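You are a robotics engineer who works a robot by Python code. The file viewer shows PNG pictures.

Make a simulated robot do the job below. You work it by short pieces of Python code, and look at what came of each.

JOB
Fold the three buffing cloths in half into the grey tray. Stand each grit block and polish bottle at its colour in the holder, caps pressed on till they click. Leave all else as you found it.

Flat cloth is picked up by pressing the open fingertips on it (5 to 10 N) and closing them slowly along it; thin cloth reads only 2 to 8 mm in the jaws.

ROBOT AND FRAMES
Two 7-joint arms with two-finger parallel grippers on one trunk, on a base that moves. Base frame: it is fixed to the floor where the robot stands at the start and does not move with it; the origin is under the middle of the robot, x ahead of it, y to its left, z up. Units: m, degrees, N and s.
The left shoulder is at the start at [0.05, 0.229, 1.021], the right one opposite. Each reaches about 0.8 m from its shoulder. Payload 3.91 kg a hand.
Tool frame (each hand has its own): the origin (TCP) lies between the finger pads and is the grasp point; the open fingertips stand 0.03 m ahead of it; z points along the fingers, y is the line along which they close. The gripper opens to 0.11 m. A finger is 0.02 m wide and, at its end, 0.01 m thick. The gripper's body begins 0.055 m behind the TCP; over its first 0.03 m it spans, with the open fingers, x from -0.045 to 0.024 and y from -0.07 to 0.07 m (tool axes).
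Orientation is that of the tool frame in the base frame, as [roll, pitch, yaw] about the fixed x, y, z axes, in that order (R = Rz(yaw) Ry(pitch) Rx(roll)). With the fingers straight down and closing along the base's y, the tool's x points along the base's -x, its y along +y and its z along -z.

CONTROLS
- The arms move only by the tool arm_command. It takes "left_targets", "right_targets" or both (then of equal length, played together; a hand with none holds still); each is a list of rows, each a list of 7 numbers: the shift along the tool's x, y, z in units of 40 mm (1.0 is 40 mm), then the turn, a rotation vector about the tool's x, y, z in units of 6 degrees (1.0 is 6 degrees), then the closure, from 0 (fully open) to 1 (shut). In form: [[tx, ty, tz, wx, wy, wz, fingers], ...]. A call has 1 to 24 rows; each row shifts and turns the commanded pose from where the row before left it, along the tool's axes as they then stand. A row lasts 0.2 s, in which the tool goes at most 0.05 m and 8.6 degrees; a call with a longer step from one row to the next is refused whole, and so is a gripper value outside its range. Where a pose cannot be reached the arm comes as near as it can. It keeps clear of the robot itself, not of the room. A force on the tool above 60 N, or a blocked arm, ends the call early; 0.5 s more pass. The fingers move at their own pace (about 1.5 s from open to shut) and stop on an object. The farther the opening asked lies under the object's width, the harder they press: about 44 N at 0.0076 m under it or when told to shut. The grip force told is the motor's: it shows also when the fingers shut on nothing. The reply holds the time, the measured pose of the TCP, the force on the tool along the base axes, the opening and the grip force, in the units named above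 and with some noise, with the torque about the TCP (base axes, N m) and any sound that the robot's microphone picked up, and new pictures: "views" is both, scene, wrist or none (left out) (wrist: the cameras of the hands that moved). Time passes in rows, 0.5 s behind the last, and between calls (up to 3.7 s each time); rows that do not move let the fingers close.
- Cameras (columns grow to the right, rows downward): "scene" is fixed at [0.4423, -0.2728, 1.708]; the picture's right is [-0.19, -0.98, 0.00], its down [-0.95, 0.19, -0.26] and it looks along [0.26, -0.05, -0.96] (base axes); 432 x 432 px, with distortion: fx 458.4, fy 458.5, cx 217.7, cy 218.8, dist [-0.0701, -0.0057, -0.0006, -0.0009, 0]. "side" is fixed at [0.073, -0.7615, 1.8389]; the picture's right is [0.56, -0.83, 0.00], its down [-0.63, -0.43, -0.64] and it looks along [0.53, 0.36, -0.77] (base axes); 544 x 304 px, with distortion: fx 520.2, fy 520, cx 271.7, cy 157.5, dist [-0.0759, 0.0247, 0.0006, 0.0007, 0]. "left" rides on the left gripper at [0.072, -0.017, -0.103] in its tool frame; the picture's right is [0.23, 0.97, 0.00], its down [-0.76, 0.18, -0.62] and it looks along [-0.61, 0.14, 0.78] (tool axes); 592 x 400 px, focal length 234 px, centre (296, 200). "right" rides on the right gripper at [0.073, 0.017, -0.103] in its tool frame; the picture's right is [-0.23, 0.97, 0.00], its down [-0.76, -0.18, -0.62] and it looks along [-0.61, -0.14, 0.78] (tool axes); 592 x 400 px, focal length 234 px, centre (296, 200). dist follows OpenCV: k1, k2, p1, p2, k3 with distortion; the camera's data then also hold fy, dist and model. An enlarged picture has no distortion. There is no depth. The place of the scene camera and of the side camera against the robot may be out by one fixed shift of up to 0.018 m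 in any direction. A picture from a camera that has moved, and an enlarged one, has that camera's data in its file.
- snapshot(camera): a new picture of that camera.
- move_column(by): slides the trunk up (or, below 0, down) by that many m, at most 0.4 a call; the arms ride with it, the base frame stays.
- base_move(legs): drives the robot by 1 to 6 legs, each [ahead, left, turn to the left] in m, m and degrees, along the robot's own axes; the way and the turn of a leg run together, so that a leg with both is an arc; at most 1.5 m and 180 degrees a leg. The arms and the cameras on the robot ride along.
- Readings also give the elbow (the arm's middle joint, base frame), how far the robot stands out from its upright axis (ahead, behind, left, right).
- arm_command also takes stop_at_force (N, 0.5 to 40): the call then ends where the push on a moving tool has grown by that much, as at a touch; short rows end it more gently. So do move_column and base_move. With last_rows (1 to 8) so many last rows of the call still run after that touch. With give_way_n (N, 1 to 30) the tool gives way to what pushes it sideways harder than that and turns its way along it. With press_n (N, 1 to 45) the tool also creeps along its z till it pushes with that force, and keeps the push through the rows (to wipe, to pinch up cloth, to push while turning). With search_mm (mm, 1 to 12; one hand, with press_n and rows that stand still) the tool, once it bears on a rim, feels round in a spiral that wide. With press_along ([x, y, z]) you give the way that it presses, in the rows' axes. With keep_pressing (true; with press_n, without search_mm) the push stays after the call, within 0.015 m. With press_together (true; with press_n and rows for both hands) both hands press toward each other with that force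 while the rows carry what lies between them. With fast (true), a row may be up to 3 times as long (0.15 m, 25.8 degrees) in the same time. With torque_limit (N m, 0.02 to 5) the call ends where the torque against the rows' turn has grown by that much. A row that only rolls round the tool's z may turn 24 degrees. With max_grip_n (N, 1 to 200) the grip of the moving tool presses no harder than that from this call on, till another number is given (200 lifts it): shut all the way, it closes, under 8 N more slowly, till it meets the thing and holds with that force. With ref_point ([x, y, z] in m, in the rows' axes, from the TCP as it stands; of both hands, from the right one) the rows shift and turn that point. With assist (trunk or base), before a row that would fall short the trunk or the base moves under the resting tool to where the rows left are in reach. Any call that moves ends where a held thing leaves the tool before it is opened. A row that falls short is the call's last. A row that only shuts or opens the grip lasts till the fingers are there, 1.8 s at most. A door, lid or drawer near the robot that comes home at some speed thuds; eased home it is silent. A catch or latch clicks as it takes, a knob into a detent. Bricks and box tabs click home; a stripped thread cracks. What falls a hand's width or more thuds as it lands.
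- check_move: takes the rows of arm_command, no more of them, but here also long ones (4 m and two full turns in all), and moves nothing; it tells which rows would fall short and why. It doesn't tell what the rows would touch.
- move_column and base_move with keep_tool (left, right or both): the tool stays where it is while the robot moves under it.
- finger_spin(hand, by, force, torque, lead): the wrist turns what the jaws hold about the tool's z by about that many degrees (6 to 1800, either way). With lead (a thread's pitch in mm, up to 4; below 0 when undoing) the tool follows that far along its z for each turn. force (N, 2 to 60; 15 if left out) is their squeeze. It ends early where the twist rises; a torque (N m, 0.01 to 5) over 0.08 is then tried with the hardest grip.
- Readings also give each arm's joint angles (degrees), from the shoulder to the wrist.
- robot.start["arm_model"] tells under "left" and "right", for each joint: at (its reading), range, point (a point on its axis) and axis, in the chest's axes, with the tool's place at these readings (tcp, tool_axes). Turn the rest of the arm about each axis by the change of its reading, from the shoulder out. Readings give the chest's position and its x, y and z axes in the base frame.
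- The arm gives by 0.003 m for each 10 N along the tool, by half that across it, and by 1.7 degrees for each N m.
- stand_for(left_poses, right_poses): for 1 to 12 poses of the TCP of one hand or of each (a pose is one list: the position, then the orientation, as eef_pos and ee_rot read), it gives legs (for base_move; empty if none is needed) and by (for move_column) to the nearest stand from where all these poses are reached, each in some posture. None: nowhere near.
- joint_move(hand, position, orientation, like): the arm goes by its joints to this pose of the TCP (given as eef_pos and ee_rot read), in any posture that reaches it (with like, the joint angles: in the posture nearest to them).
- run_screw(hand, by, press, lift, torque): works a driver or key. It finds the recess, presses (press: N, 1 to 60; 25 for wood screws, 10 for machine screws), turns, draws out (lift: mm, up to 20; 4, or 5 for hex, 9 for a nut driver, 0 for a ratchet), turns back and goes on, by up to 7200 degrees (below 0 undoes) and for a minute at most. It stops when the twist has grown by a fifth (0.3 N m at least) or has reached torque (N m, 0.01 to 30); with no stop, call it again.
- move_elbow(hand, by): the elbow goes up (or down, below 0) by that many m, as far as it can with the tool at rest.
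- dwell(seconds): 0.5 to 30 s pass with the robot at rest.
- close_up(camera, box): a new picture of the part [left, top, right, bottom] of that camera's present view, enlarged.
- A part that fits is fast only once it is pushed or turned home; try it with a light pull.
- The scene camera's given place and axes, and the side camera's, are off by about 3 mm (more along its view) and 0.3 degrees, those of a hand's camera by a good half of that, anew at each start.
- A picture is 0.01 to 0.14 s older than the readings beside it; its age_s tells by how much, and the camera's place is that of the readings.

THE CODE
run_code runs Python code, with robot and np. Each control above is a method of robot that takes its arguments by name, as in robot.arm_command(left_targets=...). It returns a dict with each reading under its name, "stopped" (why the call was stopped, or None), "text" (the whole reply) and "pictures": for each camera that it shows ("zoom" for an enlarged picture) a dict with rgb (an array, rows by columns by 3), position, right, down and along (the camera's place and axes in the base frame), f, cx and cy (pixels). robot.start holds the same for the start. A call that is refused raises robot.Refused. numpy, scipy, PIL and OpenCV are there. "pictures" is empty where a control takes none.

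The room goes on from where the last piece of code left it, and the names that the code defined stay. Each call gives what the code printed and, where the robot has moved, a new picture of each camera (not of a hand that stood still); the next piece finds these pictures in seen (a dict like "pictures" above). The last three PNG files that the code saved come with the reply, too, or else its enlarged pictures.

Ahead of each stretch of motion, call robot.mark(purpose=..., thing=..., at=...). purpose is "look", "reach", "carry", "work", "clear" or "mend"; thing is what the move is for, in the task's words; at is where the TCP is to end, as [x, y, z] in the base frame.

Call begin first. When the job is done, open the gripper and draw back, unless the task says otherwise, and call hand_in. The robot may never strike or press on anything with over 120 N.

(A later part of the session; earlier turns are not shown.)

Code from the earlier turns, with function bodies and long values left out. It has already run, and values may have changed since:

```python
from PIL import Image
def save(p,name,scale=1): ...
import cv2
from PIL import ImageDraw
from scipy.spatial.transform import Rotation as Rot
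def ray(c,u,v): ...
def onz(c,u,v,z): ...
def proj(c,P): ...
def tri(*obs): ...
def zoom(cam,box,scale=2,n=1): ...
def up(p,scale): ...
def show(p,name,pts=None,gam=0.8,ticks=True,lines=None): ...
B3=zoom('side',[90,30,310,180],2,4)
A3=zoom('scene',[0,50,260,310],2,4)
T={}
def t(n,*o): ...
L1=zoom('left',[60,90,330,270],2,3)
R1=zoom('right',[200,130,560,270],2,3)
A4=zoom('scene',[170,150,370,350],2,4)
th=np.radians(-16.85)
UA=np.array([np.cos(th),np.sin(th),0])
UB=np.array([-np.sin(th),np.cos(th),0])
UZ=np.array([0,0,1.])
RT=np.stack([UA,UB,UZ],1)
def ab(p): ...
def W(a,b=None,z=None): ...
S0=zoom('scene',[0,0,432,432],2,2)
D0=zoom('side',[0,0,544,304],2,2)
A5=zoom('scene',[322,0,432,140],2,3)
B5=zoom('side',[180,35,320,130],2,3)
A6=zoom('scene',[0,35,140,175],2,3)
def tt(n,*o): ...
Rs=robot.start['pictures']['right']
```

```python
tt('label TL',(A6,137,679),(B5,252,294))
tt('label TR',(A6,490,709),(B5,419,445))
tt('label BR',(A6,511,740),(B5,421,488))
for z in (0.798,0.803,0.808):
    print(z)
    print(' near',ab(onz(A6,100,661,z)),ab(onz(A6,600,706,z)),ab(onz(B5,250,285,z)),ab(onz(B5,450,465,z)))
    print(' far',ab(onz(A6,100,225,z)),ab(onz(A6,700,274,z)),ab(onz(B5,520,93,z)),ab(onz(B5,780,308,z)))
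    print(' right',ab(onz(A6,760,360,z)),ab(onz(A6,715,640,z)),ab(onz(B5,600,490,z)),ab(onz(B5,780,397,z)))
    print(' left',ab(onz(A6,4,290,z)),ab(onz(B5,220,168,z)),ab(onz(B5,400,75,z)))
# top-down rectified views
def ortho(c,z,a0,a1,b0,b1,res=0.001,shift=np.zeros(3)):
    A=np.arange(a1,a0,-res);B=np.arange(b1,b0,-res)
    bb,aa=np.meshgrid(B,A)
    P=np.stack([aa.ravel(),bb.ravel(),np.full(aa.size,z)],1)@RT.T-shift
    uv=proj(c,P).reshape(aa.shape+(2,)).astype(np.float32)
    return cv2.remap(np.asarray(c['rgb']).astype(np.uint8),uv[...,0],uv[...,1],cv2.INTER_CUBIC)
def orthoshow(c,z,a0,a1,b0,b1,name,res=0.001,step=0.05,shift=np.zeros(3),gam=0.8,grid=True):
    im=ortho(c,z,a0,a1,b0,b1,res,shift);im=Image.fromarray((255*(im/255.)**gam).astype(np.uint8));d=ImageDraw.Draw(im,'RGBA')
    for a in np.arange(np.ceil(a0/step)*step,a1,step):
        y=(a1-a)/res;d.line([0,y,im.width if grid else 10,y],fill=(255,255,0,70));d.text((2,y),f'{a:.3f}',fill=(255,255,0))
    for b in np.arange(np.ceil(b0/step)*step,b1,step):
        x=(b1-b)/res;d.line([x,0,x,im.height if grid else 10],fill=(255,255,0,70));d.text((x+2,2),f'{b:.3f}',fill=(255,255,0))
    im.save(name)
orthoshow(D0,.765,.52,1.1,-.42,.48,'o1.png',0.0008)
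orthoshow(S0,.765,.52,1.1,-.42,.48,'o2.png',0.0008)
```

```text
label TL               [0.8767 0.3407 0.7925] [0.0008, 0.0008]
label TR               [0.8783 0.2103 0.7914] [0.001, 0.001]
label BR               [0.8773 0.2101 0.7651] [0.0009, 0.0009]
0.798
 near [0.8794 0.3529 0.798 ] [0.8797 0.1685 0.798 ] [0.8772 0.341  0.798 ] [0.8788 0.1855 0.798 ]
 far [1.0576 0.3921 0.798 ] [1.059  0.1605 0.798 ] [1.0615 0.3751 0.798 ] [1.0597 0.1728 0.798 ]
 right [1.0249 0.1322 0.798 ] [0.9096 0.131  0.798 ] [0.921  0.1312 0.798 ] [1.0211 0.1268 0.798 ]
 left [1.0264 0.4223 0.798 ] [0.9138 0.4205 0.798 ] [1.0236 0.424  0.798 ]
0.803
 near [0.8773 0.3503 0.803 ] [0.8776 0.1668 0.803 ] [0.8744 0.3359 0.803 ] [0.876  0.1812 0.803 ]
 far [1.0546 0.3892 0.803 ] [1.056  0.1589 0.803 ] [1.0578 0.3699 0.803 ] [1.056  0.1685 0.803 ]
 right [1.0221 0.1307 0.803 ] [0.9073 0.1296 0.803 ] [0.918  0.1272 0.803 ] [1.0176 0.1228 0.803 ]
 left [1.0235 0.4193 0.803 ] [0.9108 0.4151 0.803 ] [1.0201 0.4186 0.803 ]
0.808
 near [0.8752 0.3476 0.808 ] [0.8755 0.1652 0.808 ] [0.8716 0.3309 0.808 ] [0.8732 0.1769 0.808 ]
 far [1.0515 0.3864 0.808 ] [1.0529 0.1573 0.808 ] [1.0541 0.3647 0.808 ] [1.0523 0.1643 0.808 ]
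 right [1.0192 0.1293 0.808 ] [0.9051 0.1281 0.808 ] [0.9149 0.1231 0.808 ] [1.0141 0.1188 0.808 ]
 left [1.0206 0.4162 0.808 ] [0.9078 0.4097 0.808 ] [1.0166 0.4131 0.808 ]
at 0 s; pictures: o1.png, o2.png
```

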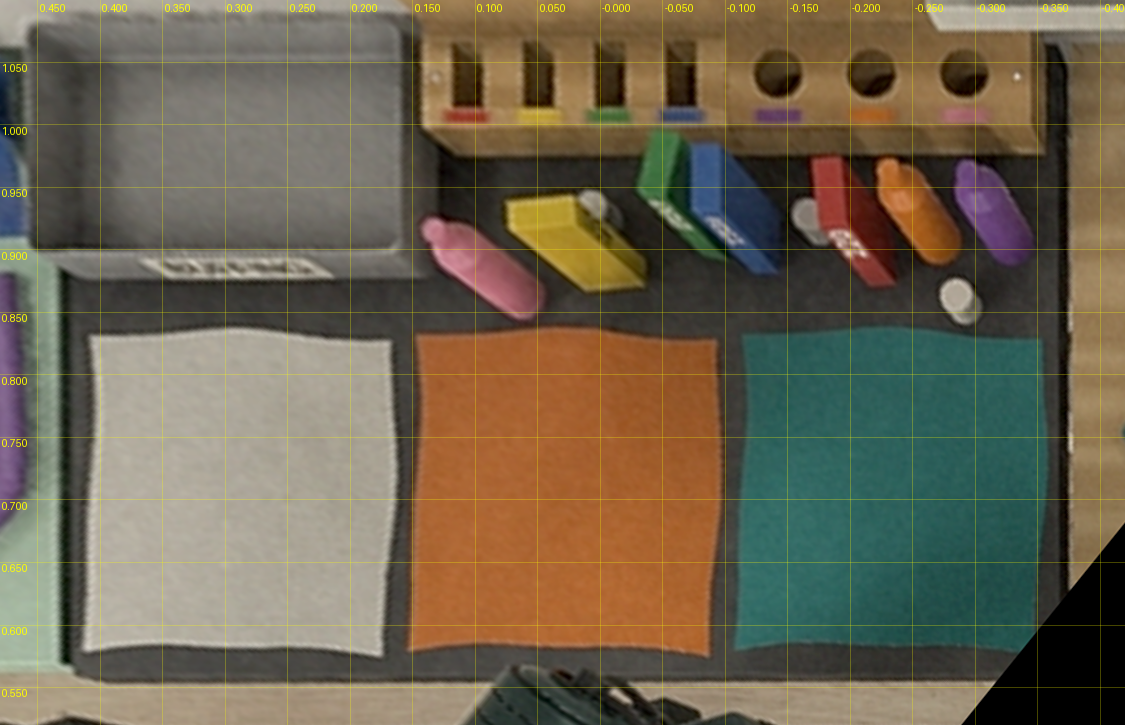

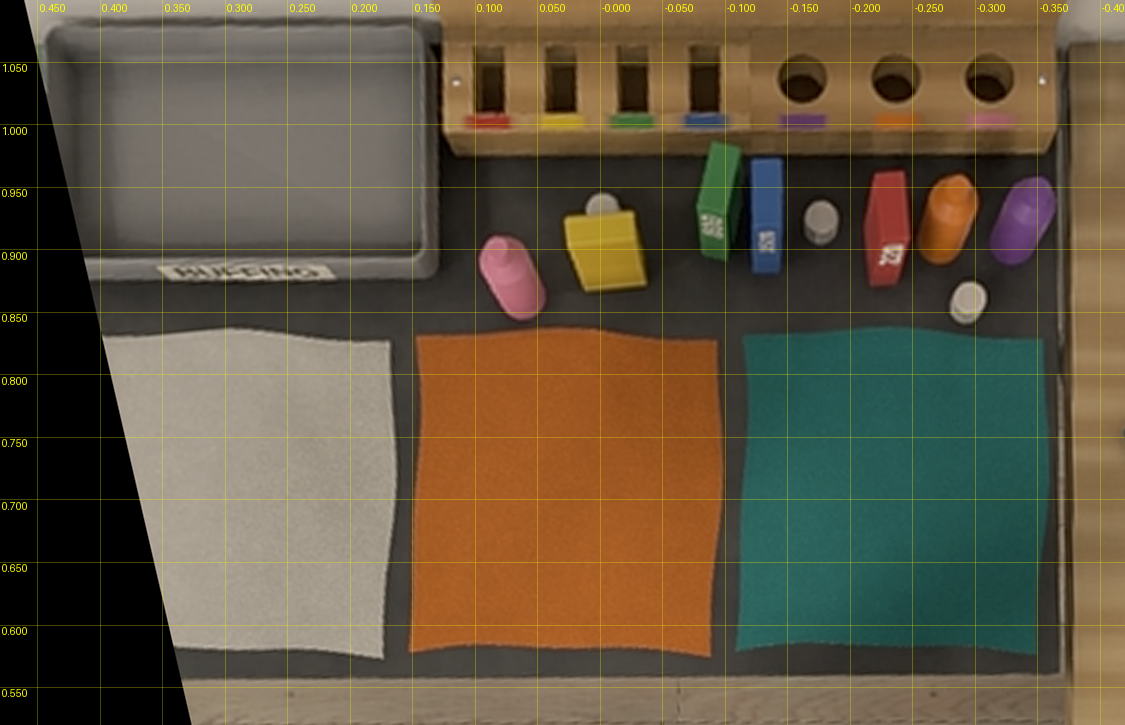

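```python
AM=robot.start['arm_model']
def fk(side,q):
    m=AM[side];R=np.eye(3);t_=np.zeros(3);pts=[]
    for i in range(7):
        p=np.array(m['point'][i]);ax=np.array(m['axis'][i]);ax/=np.linalg.norm(ax)
        pts.append(R@p+t_)
        Ri=Rot.from_rotvec(ax*np.radians(q[i]-m['at'][i])).as_matrix()
        t_=R@(p-Ri@p)+t_;R=R@Ri
    return R@np.array(m['tcp'])+t_,R@np.array(m['tool_axes']).T,pts
def Rdown(yaw=0,tilt=0):
    # yaw: about vertical, 0 = camera toward the robot, jaws along the bench; tilt: fingers lean toward the wall
    R0=np.diag([-1.,1,-1])
    return RT@Rot.from_euler('y',-tilt,degrees=True).as_matrix()@Rot.from_euler('z',yaw,degrees=True).as_matrix()@R0
def eul(R):return Rot.from_matrix(R).as_euler('xyz',degrees=True)
def pose6(p,R):return [float(x) for x in list(p)+list(eul(R))]
print(Rdown(0,30).T@RT, Rdown(-90,30).T@RT)
for a in (0.9,1.0,1.1,1.15,1.2,1.3):
    try:
        r=robot.stand_for(left_poses=[pose6(W(a,0.36,0.9),Rdown(-90,0))],right_poses=[pose6(W(a,0.19,0.9),Rdown(90,0))])
        print(a,r['text'])
    except Exception as e:print(a,e)
```

```text
[[-0.866 -0.    -0.5  ]
 [-0.     1.     0.   ]
 [ 0.5   -0.    -0.866]] [[-0.     1.    -0.   ]
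 [ 0.866  0.     0.5  ]
 [ 0.5   -0.    -0.866]]
0.9 legs: [[0.45, 0.15, 0.0], [0.0, 0.0, -15.0]]
by: 0.0
1.0 legs: [[0.45, 0.075, 0.0], [0.0, 0.0, -15.0]]
by: 0.1
1.1 legs: None
by: None
1.15 legs: None
by: None
1.2 legs: None
by: None
1.3 legs: None
by: None
at 0 s; pictures: scene, side
```

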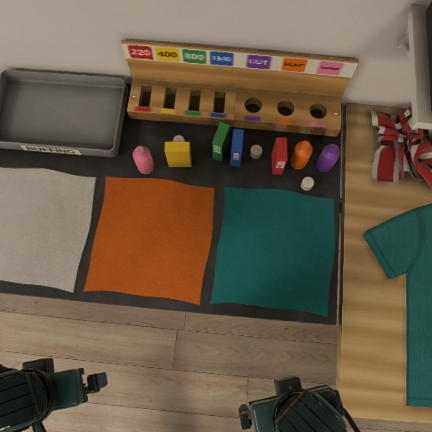

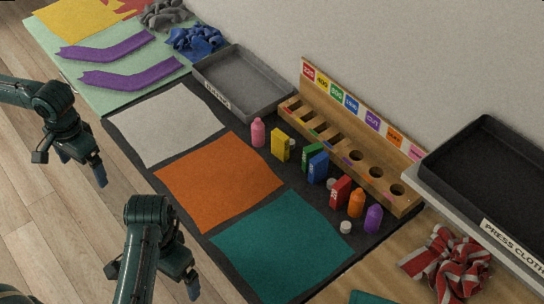

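```python
for (a,b) in ((-0.5,0.3),(0.5,1.2),(1.02,0.275),(1.04,0.275),(1.06,0.275),(1.0,0.0),(1.0,-0.2)):
    try:
        r=robot.stand_for(left_poses=[pose6(W(a,b+0.085,0.9),Rdown(-90,0))],right_poses=[pose6(W(a,b-0.085,0.9),Rdown(90,0))])
        l=r['legs']
        print(a,b,l,r['by'],None if not l else ab([l[0][0],l[0][1],0]))
    except Exception as e:print(a,e)
```

```text
-0.5 0.3 [[-0.15, 0.225, 0.0]] 0.1 [-0.2088  0.1719  0.    ]
0.5 1.2 [[0.525, 0.75, 0.0]] 0.0 [0.2851 0.87   0.    ]
1.02 0.275 None None None
1.04 0.275 None None None
1.06 0.275 None None None
1.0 0.0 [[0.375, -0.225, 0.0], [0.0, 0.0, -15.0]] 0.1 [ 0.4241 -0.1066  0.    ]
1.0 -0.2 None None None
at 0 s; pictures: scene, side
```

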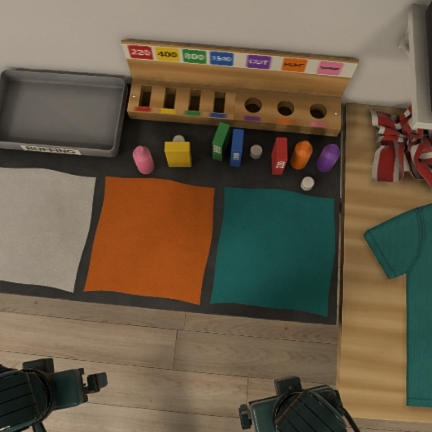

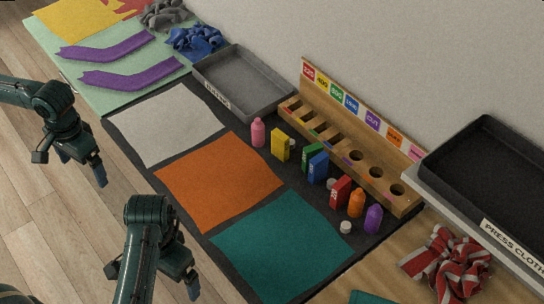

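```python
from scipy.interpolate import PchipInterpolator
from scipy.spatial.transform import Slerp
ST=dict(robot.start);GR={'left':0.,'right':0.}
def upd(r):
    for k,v in r.items():
        if k not in('pictures','text'):ST[k]=v
    return r
def cur(s):return np.array(ST[s+'_eef_pos'],float),Rot.from_euler('xyz',ST[s+'_ee_rot'],degrees=True).as_matrix()
def gw(w):return float(np.clip(1-w/0.11,0,1))
def rep(r,sides=('left','right')):
    print('t',r.get('time'),'stopped:',r.get('stopped'))
    for s in sides:
        p,R=cur(s)
        print(f' {s:5s} abz',ab(p),'z',ab(R[:,2]).round(3),'y',ab(R[:,1]).round(3),'F',ab(ST[s+'_force']).round(1),'w',ST[s+'_width'],'g',ST[s+'_grasp_force'])
        print('       q',ST[s+'_joint angles'],'elbow',ab(ST[s+'_elbow']).round(3),'M',ab(ST[s+'_moment']).round(2))
    x,y,h=ST['robot x, y, heading'];print(' base',ab([x,y,0])[:2],h,'chest z',ST['chest position'][2])
    known=('time','left_','right_','trunk','robot x','stands out','chest')
    for l in r['text'].split('\n'):
        if not l.startswith(known):print(' >>',l)
def plan(wps,v=0.035,w=7.,n=None,ease=True,start=None):
    # wps: {side:[(p,R,g),...]} -> rows along a smooth path
    P={};
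    for s,L in wps.items():
        p,R=cur(s) if not start or s not in start else start[s]
        l=[(p,R,GR[s])]
        for (p_,R_,g_) in L:l.append((l[-1][0] if p_ is None else np.array(p_,float),l[-1][1] if R_ is None else R_,l[-1][2] if g_ is None else g_))
        P[s]=l
    K=len(next(iter(P.values())));c=[0]
    for i in range(1,K):
        c.append(c[-1]+max(1e-3,max(max(np.linalg.norm(l[i][0]-l[i-1][0])/v,np.degrees(Rot.from_matrix(l[i-1][1].T@l[i][1]).magnitude())/w) for l in P.values())))
    c=np.array(c)
    if n is None:n=max(1,int(np.ceil(c[-1]+(1 if ease and c[-1]>1.5 else 0))))
    wt=np.ones(n)
    if ease and n>=3:wt[0]=.55;wt[-1]=.45
    ss=np.clip(np.cumsum(wt)/wt.sum()*c[-1],0,c[-1])
    out={}
    for s,l in P.items():
        pp=PchipInterpolator(c,np.array([x[0] for x in l]))(ss) if K>2 else l[0][0]+np.outer(ss/c[-1],l[1][0]-l[0][0])
        RR=Slerp(c,Rot.from_matrix([x[1] for x in l]))(ss).as_matrix()
        gg=np.interp(ss,c,[x[2] for x in l])
        rows=[];p0,R0=l[0][:2]
        for p,R,g in zip(pp,RR,gg):
            rows.append([float(x) for x in list(R0.T@(p-p0)/0.04)+list(np.degrees(Rot.from_matrix(R0.T@R).as_rotvec())/6)+[np.clip(g,0,1)]]);p0,R0=p,R
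        out[s]=rows
    return out
def run(rows,views=None,quiet=False,**kw):
    n=len(next(iter(rows.values())));r=None
    for i in range(0,n,24):
        a={s+'_targets':R[i:i+24] for s,R in rows.items()}
        if views and i+24>=n:a['views']=views
        r=upd(robot.arm_command(**a,**kw))
        for s,R in rows.items():GR[s]=R[i:i+24][-1][6]
        if r['stopped']:break
    if not quiet:rep(r,tuple(rows))
    return r
def chk(rows):
    r=robot.check_move(**{s+'_targets':R[:24] for s,R in rows.items()});print('check:',len(next(iter(rows.values()))),'rows;',r['text']);return r
def go(left=None,right=None,v=0.035,w=7.,n=None,ease=True,check=False,hold=0,**kw):
    wps={s:L for s,L in(('left',left),('right',right)) if L is not None}
    rows=plan(wps,v,w,n,ease)
    for s in rows:rows[s]+= [[0,0,0,0,0,0,rows[s][-1][6]]]*hold
    if check:return chk(rows)
    return run(rows,**kw)
def mark(p,t,at):robot.mark(purpose=p,thing=t,at=[float(x) for x in at])
def base_to(a,b,head=-16.85,**kw):
    x,y,h=ST['robot x, y, heading'];d=W(a,b,0)[:2]-[x,y];dh=head-h
    ang=np.radians(h+dh/2);l=np.array([[np.cos(ang),np.sin(ang)],[-np.sin(ang),np.cos(ang)]])@d/np.sinc(np.radians(dh/2)/np.pi)
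    r=upd(robot.base_move(legs=[[float(l[0]),float(l[1]),float(dh)]],**kw));rep(r);return r
mark('reach','teal buffing cloth',W(0.703,-0.148,0.78))
r=base_to(0.35,-0.05)
print(r['text'])
print({a:b for a,b in r['pictures']['scene'].items() if a!='rgb'})
```

```text
t 2.4 stopped: None
 left  abz [ 0.7589 -0.0672  0.9697] z [-0.007  0.005 -1.   ] y [0.003 1.    0.005] F [0.  0.  0.2] w 0.1102 g 0.0
       q [107.2, 10.0, -85.7, 88.2, 107.3, -98.0, 79.9] elbow [0.69  0.221 1.114] M [0.01 0.01 0.  ]
 right abz [ 0.6693 -0.3989  0.9753] z [-0.005 -0.003 -1.   ] y [ 0.004  1.    -0.003] F [-0.1 -0.1 -0.3] w 0.1102 g 0.1
       q [1.5, 115.1, 14.2, 121.1, 119.4, -90.0, 34.1] elbow [ 0.412 -0.551  1.157] M [ 0.02 -0.01  0.01]
 base [ 0.3429 -0.0485] -16.9 chest z 1.0211
time: 2.4
left_eef_pos: [0.7068, -0.2843, 0.9697]
left_ee_rot: [179.7, -0.4, 163.0]
left_force: [0.0, 0.0, 0.2]
left_moment: [0.01, 0.01, 0.0]
left_width: 0.1102
left_grasp_force: 0.0
left_joint angles: [107.2, 10.0, -85.7, 88.2, 107.3, -98.0, 79.9]
left_elbow: [0.7239, 0.0112, 1.1141]
right_eef_pos: [0.5249, -0.5758, 0.9753]
right_ee_rot: [-179.8, -0.3, 162.9]
right_force: [-0.1, -0.1, -0.3]
right_moment: [0.02, -0.02, 0.01]
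right_width: 0.1102
right_grasp_force: 0.1
right_joint angles: [1.5, 115.1, 14.2, 121.1, 119.4, -90.0, 34.1]
right_elbow: [0.2341, -0.647, 1.1569]
trunk travel left (down, up): [-0.241, 0.262]
robot x, y, heading: [0.3141, -0.1458, -16.9]
stands out: [0.46, 0.3, 0.32, 0.58]
chest position: [0.3177, -0.1413, 1.0211]
chest axes: [[0.9573, -0.2892, 0.0003], [0.2892, 0.9573, -0.0002], [-0.0003, 0.0003, 1.0]]
{'position': array([ 0.4423, -0.2728,  1.708 ]), 'right': array([-0.1949, -0.9808,  0.    ]), 'down': array([-0.9462,  0.188 , -0.2636]), 'along': array([ 0.2585, -0.0514, -0.9646]), 'f': 458.4, 'cx': 217.7, 'cy': 218.8, 'fy': 458.5, 'dist': array([-0.0701, -0.0057, -0.0006, -0.0009,  0.    ]), 'model': 'radial', 'age_s': 0.079}
at 2 s; pictures: scene, right, left, side
```

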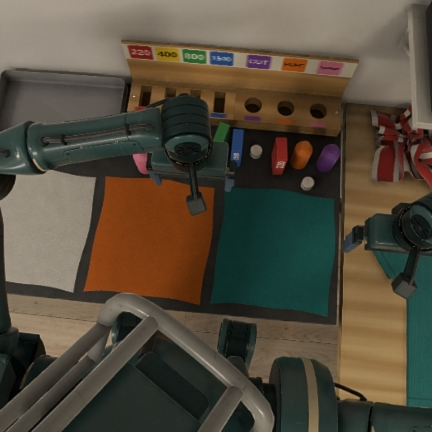

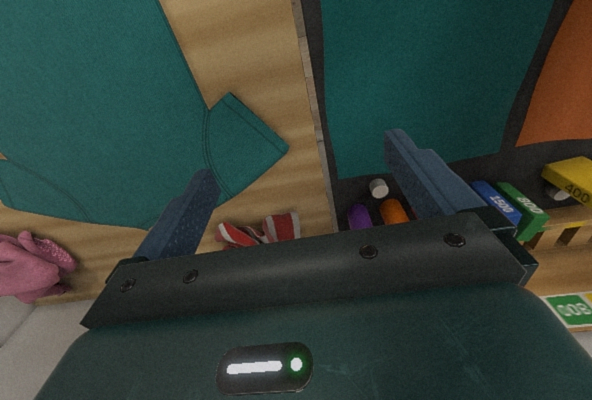

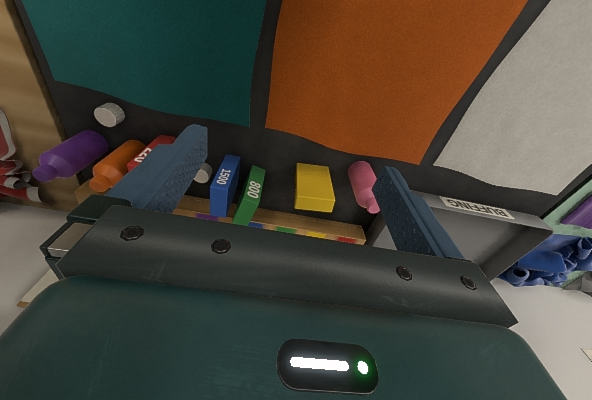

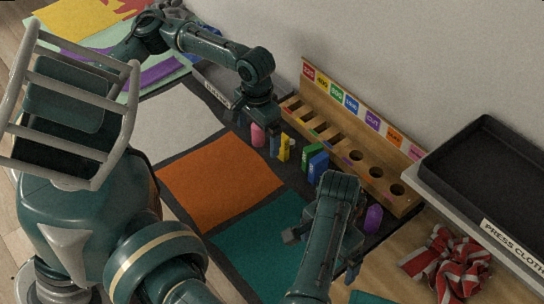

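```python
L2=zoom('left',[20,60,316,260],2,2);show(L2,'l2.png')
L3=zoom('left',[276,90,572,290],2,2);show(L3,'l3.png')
R2=zoom('right',[296,80,592,280],2,2);show(R2,'r2.png')
```

```text
at 2 s; pictures: l2.png, l3.png, r2.png
```

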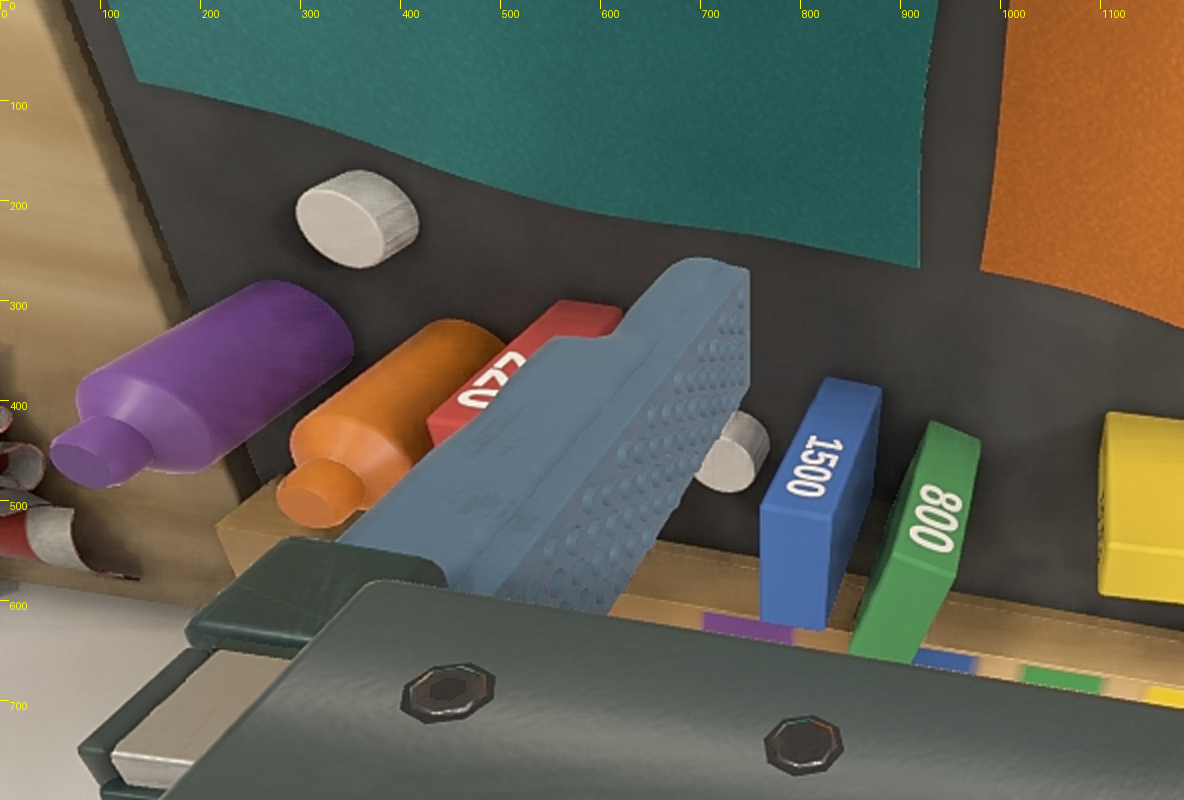

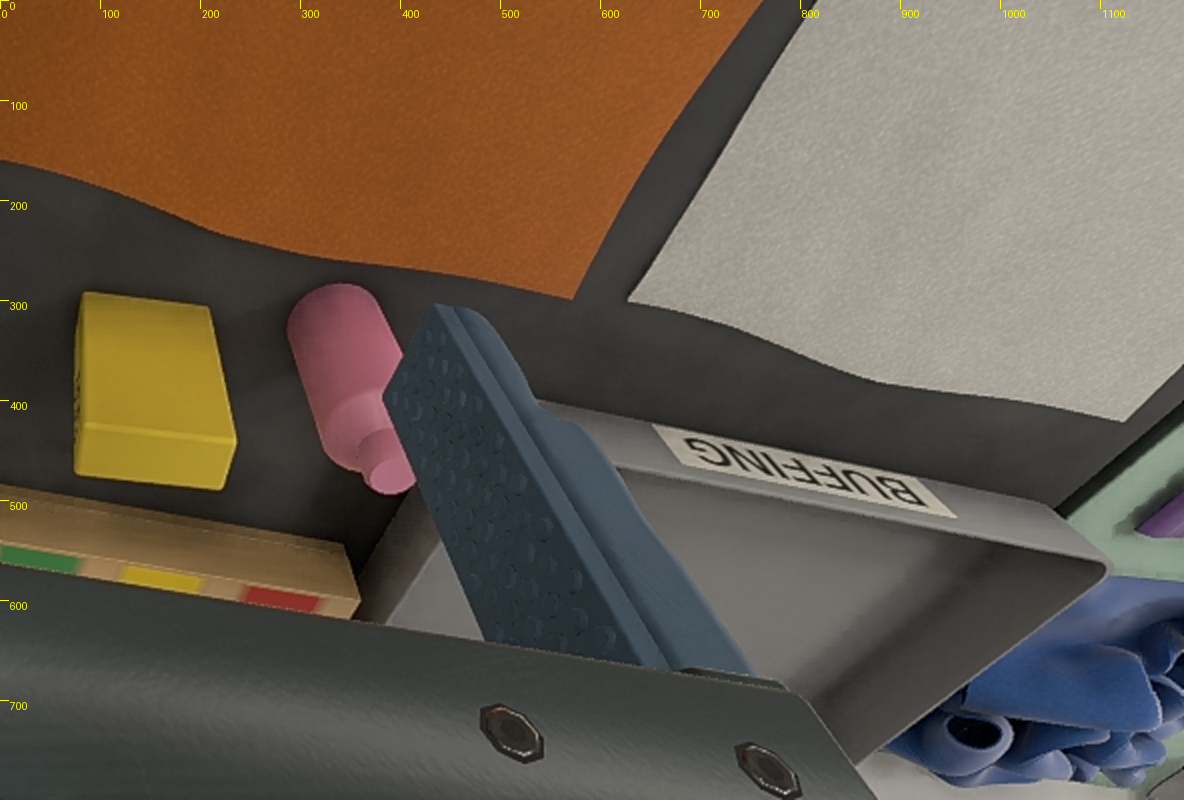

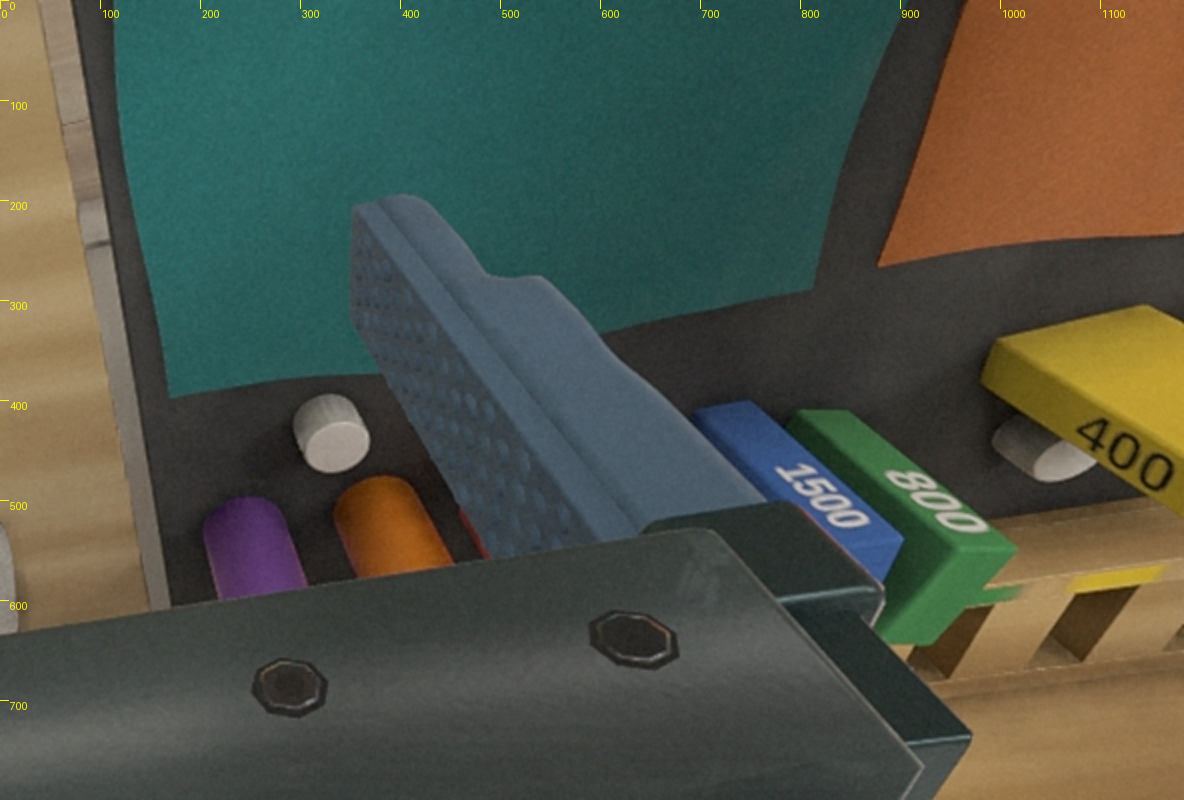

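```python
tt('H teal far L',(L2,919,267),(R2,814,289))
tt('H teal far R',(L2,138,82),(R2,170,398))
tt('H orange far R',(L2,981,270),(R2,878,267))
tt('H cap3',(L2,340,227),(R2,335,447))
for z in (.748,.752):
  print(z)
  for n,c,u,v in (('L teal farL',L2,919,267),('R teal farL',R2,814,289),('L teal farR',L2,138,82),('R teal farR',R2,170,398),('L orange farL',L3,573,298),('L white farR',L3,628,301),('L white farL',L3,1125,422),('L teal nearL',L1,183,136),('R teal nearL',R1,546,381),('R teal nearR',R1,79,350),('L or nearL',L1,936,470),('R or nearL',R1,1027,408)):
    print('  ',n,ab(onz(c,u,v,z)))
```

```text
H teal far L           [ 0.8239 -0.1197  0.7527] [0.004, 0.004]
H teal far R           [ 0.8189 -0.3629  0.7517] [0.0034, 0.0034]
H orange far R         [ 0.8203 -0.0983  0.7518] [0.0038, 0.0038]
H cap3                 [ 0.8451 -0.3015  0.7694] [0.0038, 0.0038]
0.748
   L teal farL [ 0.8217 -0.1189  0.748 ]
   R teal farL [ 0.8318 -0.1158  0.748 ]
   L teal farR [ 0.8168 -0.3636  0.748 ]
   R teal farR [ 0.8254 -0.3635  0.748 ]
   L orange farL [0.8231 0.1493 0.748 ]
   L white farR [0.8194 0.1714 0.748 ]
   L white farL [0.8249 0.4204 0.748 ]
   L teal nearL [ 0.5702 -0.1164  0.748 ]
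   R teal nearL [ 0.5795 -0.1148  0.748 ]
   R teal nearR [ 0.5754 -0.3623  0.748 ]
   L or nearL [0.5716 0.1492 0.748 ]
   R or nearL [0.5807 0.1521 0.748 ]
0.752
   L teal farL [ 0.82   -0.1185  0.752 ]
   R teal farL [ 0.829 -0.119  0.752]
   L teal farR [ 0.8152 -0.3602  0.752 ]
   R teal farR [ 0.8227 -0.3637  0.752 ]
   L orange farL [0.8214 0.1464 0.752 ]
   L white farR [0.8178 0.1683 0.752 ]
   L white farL [0.8232 0.4142 0.752 ]
   L teal nearL [ 0.5673 -0.1142  0.752 ]
   R teal nearL [ 0.5766 -0.1164  0.752 ]
   R teal nearR [ 0.5725 -0.361   0.752 ]
   L or nearL [0.5688 0.1481 0.752 ]
   R or nearL [0.5778 0.1472 0.752 ]
at 2 s; pictures: none, as the robot has not moved
```

```python
RL=Rdown(-90,0);RR=Rdown(90,0)
Lw=[(W(0.705,-0.15,0.88),Rdown(-80,0),gw(0.045)),(W(0.700,-0.159,0.815),RL,gw(0.045))]
Rw=[(W(0.700,-0.33,0.88),Rdown(80,0),gw(0.045)),(W(0.705,-0.319,0.815),RR,gw(0.045))]
r=go(Lw,Rw,check=True)
```

```text
check: 15 rows; every row is in reach
at 2 s; pictures: scene, side
```

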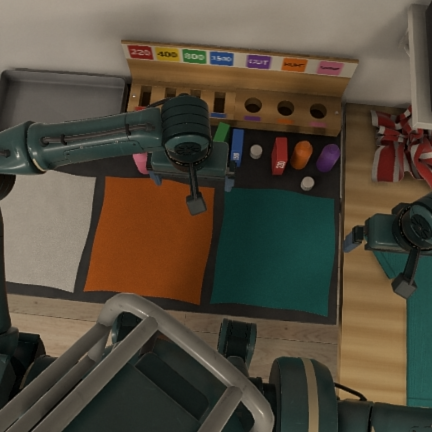

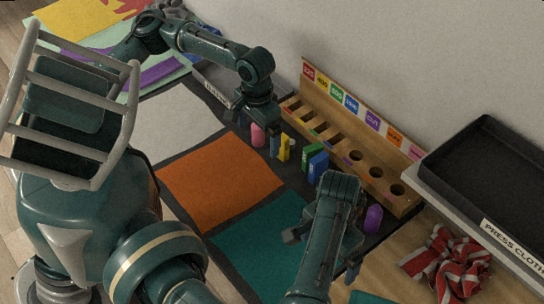

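```python
mark('reach','teal buffing cloth',W(0.700,-0.159,0.78))
r=go(Lw,Rw)
```

```text
t 5.8 stopped: None
 left  abz [ 0.7005 -0.159   0.8151] z [-0.002  0.002 -1.   ] y [ 1.     0.003 -0.002] F [-0.2  0.2  0.3] w 0.0449 g 0.0
       q [90.5, -4.7, -93.3, 89.6, 90.6, -86.8, 4.4] elbow [0.703 0.141 1.023] M [-0.03 -0.01  0.  ]
 right abz [ 0.706  -0.319   0.8149] z [-0.005  0.002 -1.   ] y [-1.     0.001  0.005] F [-0.1  0.6  0. ] w 0.0449 g 0.1
       q [-42.4, 125.0, 29.2, 125.6, 101.8, -61.1, -36.4] elbow [ 0.534 -0.521  1.147] M [-0.09 -0.01  0.01]
 base [ 0.3434 -0.0485] -16.9 chest z 1.0213
 >> left joints allow a turn about the tool's z of: [170.0, -180.0]
 >> right joints allow a turn about the tool's z of: [220.0, -130.0]
at 6 s; pictures: scene, right, left, side
```

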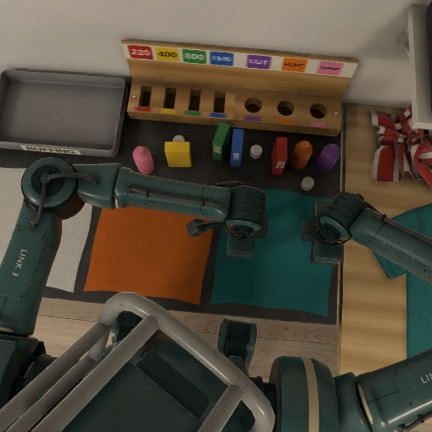

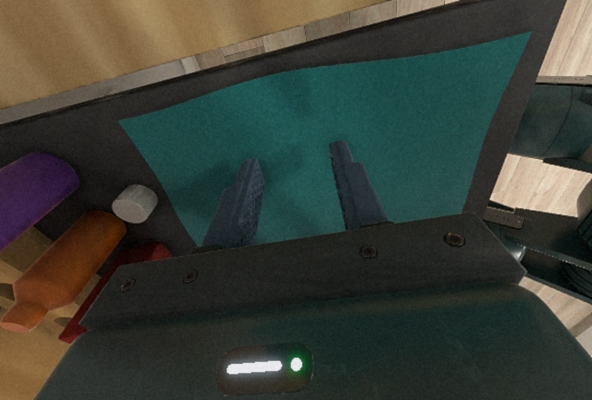

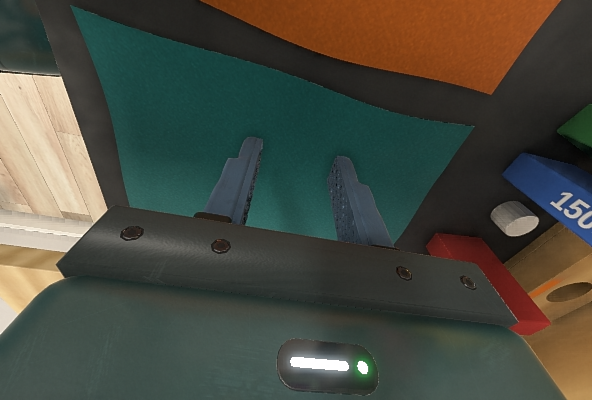

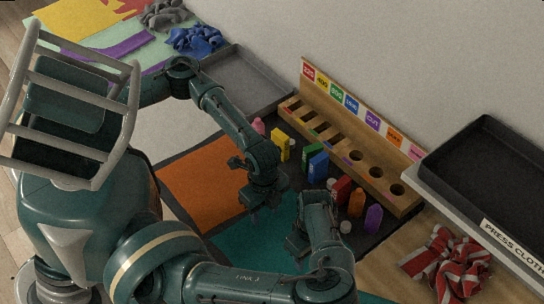

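```python
l=seen['left'];r_=seen['right']
for n,c,pts in (('L',l,[(71,5),(475,126),(118,150),(420,210)]),('R',r_,[(119,121),(531,32),(170,205),(490,140)])):
    for u,v in pts:print(n,u,v,ab(onz(c,u,v,.752)))
def tips(s):
    p,R=cur(s);w=ST[s+'_width']/2
    return [p+R@np.array([x,y,0.03]) for x in(-.01,.01) for y in (-w,w)]
show(up(l,2),'l.png',tips('left'));show(up(r_,2),'r.png',tips('right'))
```

```text
L 71 5 [ 0.563  -0.1116  0.752 ]
L 475 126 [ 0.8248 -0.1191  0.752 ]
L 118 150 [ 0.568  -0.1994  0.752 ]
L 420 210 [ 0.8303 -0.2006  0.752 ]
R 119 121 [ 0.8258 -0.362   0.752 ]
R 531 32 [ 0.5587 -0.3521  0.752 ]
R 170 205 [ 0.8337 -0.2838  0.752 ]
R 490 140 [ 0.5635 -0.2849  0.752 ]
at 6 s; pictures: l.png, r.png
```

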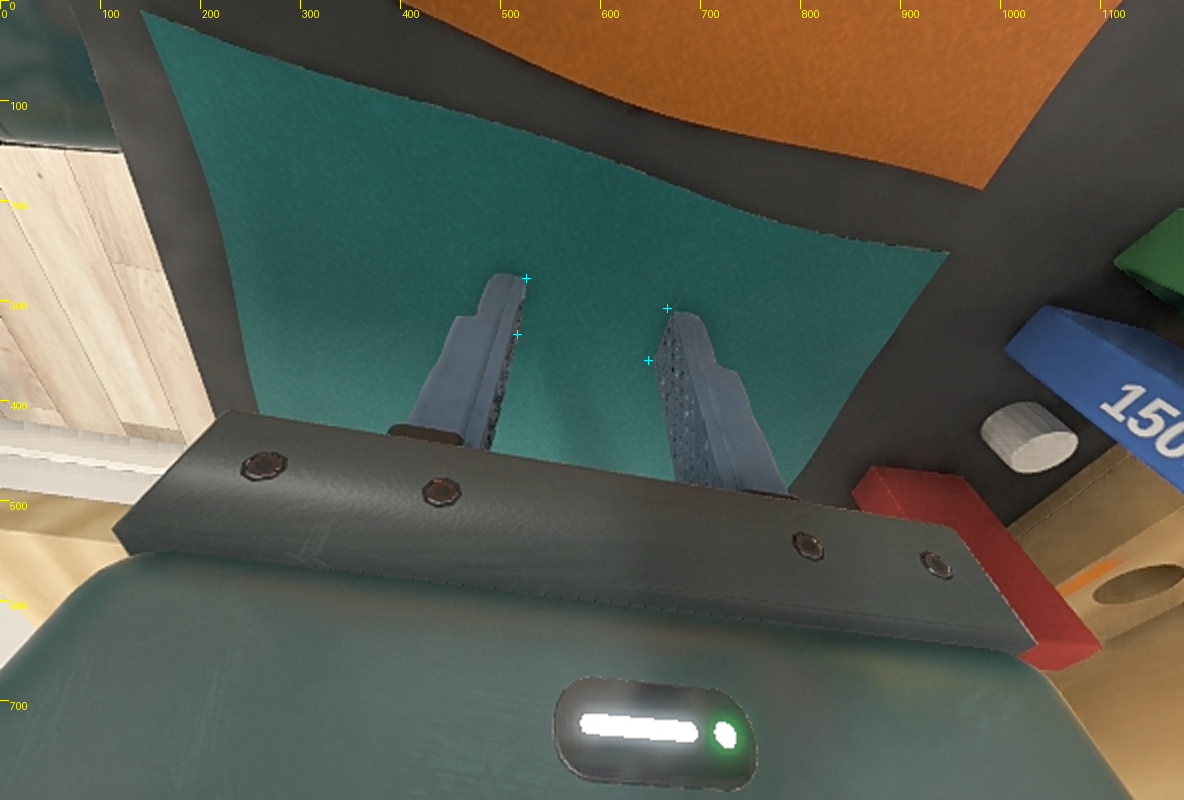

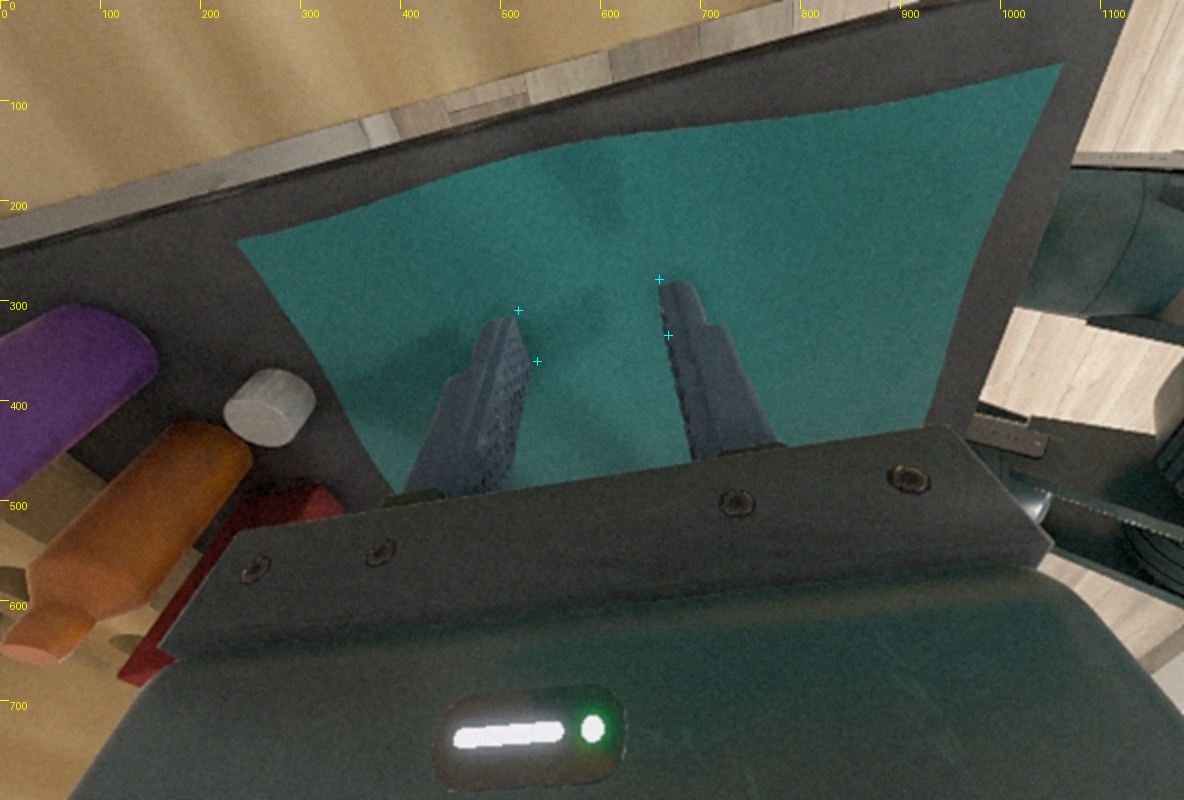

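```python
mark('reach','teal buffing cloth',W(0.697,-0.159,0.787))
r=go([(W(0.697,-0.159,0.796),RL,None)],[(W(0.697,-0.319,0.796),RR,None)],n=3,quiet=True)
g=GR['left']
r=run({'left':[[0,0,0,0,0,0,g]]*6,'right':[[0,0,0,0,0,0,g]]*6},press_n=7,keep_pressing=True)
```

```text
t 8.3 stopped: None
 left  abz [ 0.6971 -0.1592  0.7885] z [-0.005  0.    -1.   ] y [ 1.    -0.004 -0.005] F [-1.1  0.8  7.3] w 0.0449 g 0.4
       q [87.6, -4.9, -95.5, 89.5, 88.0, -84.7, 4.3] elbow [0.703 0.139 1.007] M [ 0.03  0.15 -0.01]
 right abz [ 0.6965 -0.3192  0.7919] z [ 0.002 -0.002 -1.   ] y [-1.    -0.006 -0.002] F [-0.5 -0.9  7.7] w 0.0449 g 0.0
       q [-45.0, 125.0, 27.2, 127.2, 96.9, -57.6, -33.8] elbow [ 0.54  -0.521  1.14 ] M [-0.16  0.15  0.03]
 base [ 0.3434 -0.0485] -16.9 chest z 1.0213
 >> left joints allow a turn about the tool's z of: [170.0, -170.0]
 >> right joints allow a turn about the tool's z of: [210.0, -140.0]
at 8 s; pictures: scene, right, left, side
```

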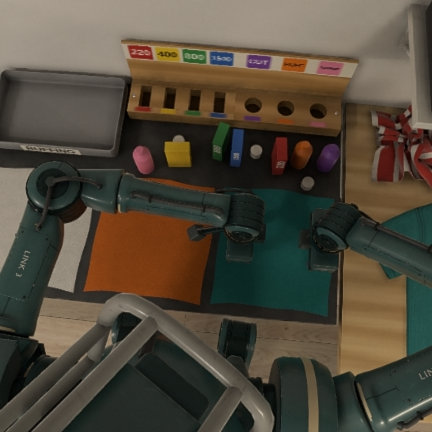

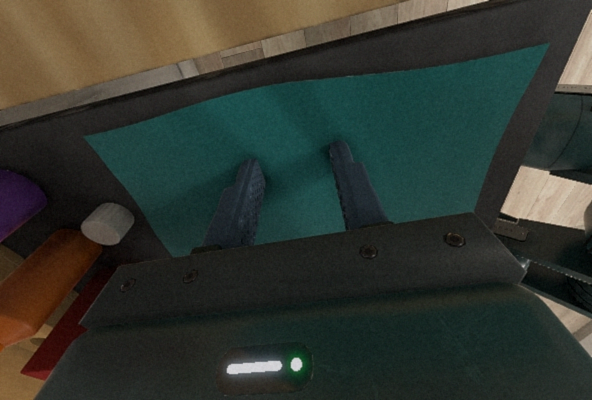

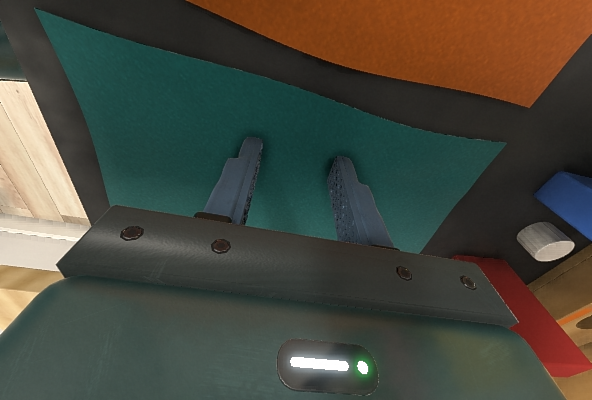

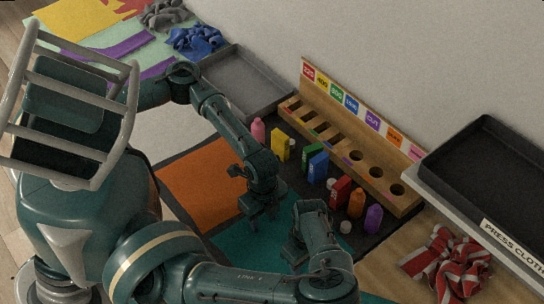

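```python
mark('work','teal buffing cloth',W(0.697,-0.159,0.7885))
rows=[[0,0,0,0,0,0,float(x)] for x in np.linspace(GR['left'],1,10)[1:]]+[[0,0,0,0,0,0,1.]]*2
r=run({'left':rows,'right':rows},press_n=7)
```

```text
t 17.2 stopped: None
 left  abz [ 0.697  -0.1597  0.7885] z [ 0.003 -0.    -1.   ] y [ 1.    -0.006  0.003] F [1.  0.4 6.3] w 0.002 g 44.0
       q [87.7, -5.0, -95.6, 89.7, 87.6, -84.6, 4.6] elbow [0.703 0.139 1.007] M [ 0.    0.06 -0.03]
 right abz [ 0.6969 -0.3184  0.7919] z [ 0.005  0.002 -1.   ] y [-1.    -0.004 -0.005] F [-2.   1.   7.2] w 0.0051 g 9.1
       q [-45.0, 125.0, 27.2, 127.3, 96.8, -57.4, -33.6] elbow [ 0.54  -0.521  1.14 ] M [-0.05 -0.05  0.  ]
 base [ 0.3434 -0.0486] -16.9 chest z 1.0213
 >> left joints allow a turn about the tool's z of: [170.0, -170.0]
 >> right joints allow a turn about the tool's z of: [210.0, -140.0]
at 17 s; pictures: scene, right, left, side
```

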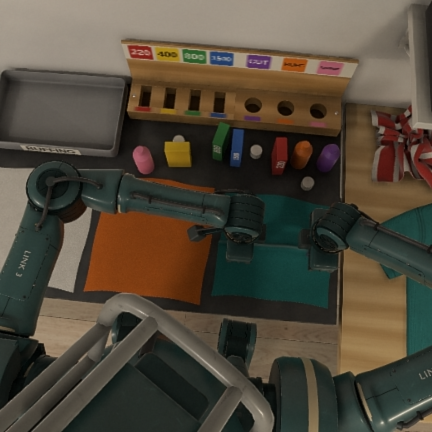

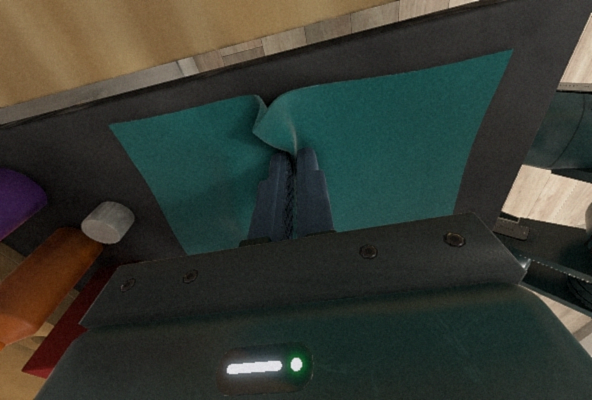

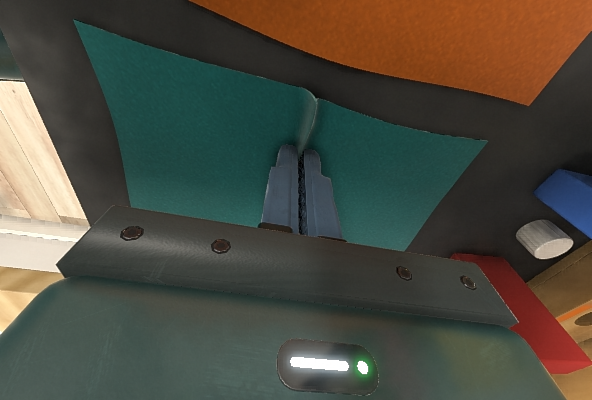

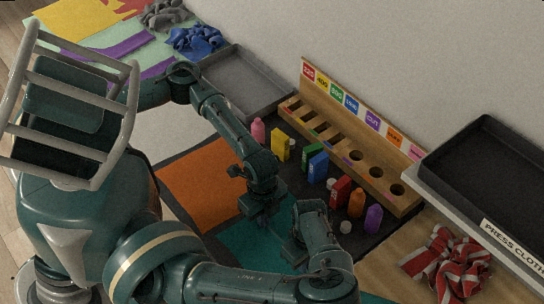

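```python
show(zoom('right',[215,70,375,200],1.5,3),'r.png',gam=0.6);show(zoom('left',[225,70,385,200],1.5,3),'l.png',gam=0.6)
l=seen['left'];r_=seen['right']
for n,c,z,pts in (('L',l,.7585,[(74,20),(487,141)]),('R',r_,.762,[(109,125),(513,50)])):
    for u,v in pts:print(n,u,v,ab(onz(c,u,v,z)))
r=robot.snapshot(camera='right');print(r['text'])
```

```text
L 74 20 [ 0.584  -0.1118  0.7585]
L 487 141 [ 0.8071 -0.1207  0.7585]
R 109 125 [ 0.7989 -0.3654  0.762 ]
R 513 50 [ 0.5831 -0.3541  0.762 ]
taken
at 17 s; pictures: r.png, l.png
```

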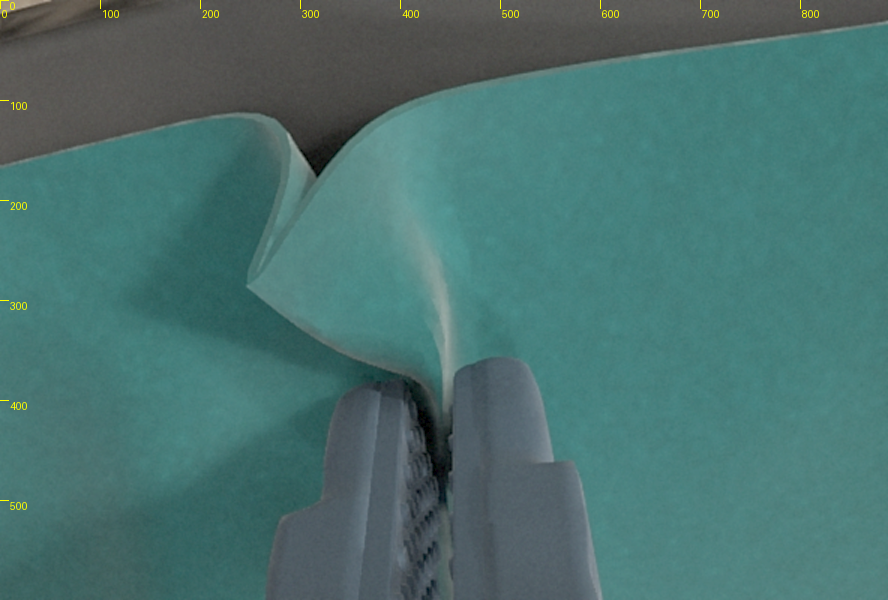

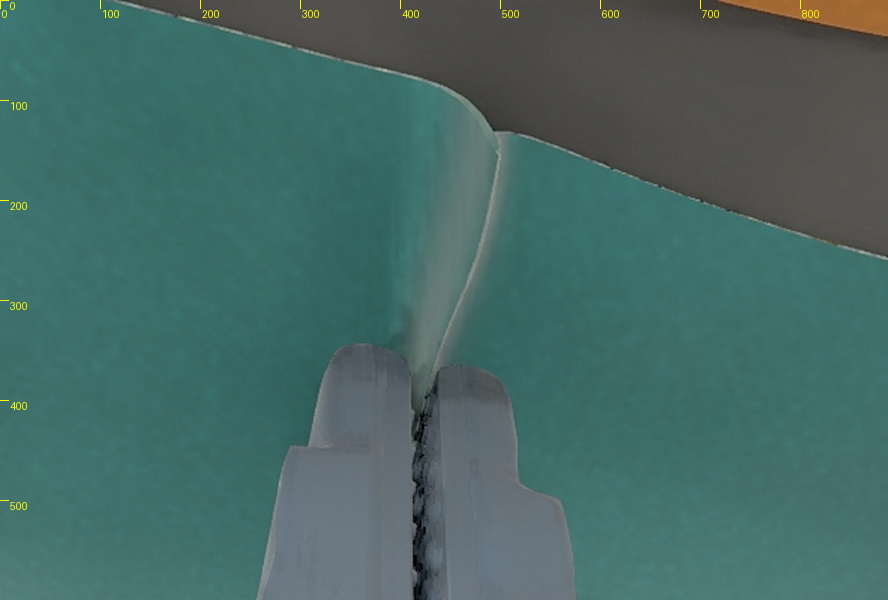

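```python
mark('carry','teal buffing cloth',W(0.697,-0.159,0.95))
r=go([(W(0.697,-0.159,0.950),RL,1)],[(W(0.697,-0.319,0.953),RR,1)],v=0.02)
```

```text
t 19.7 stopped: None
 left  abz [ 0.6968 -0.1586  0.9468] z [ 0.002 -0.002 -1.   ] y [1.    0.003 0.002] F [-0.1 -2.1 -0.2] w 0.002 g 44.2
       q [102.1, -5.2, -80.6, 86.5, 101.6, -98.7, 3.7] elbow [0.695 0.138 1.087] M [-0.07  0.04 -0.01]
 right abz [ 0.6968 -0.3189  0.9497] z [ 0.002 -0.002 -1.   ] y [-1.    -0.001 -0.002] F [-0.2  2.4 -0.6] w 0.002 g 44.4
       q [-22.9, 123.3, 35.7, 122.9, 120.1, -80.6, -42.9] elbow [ 0.481 -0.525  1.179] M [ 0.04 -0.04  0.  ]
 base [ 0.3434 -0.0485] -16.9 chest z 1.0193
 >> left joints allow a turn about the tool's z of: [170.0, -200.0]
 >> right joints allow a turn about the tool's z of: [230.0, -130.0]
at 20 s; pictures: scene, right, left, side
```

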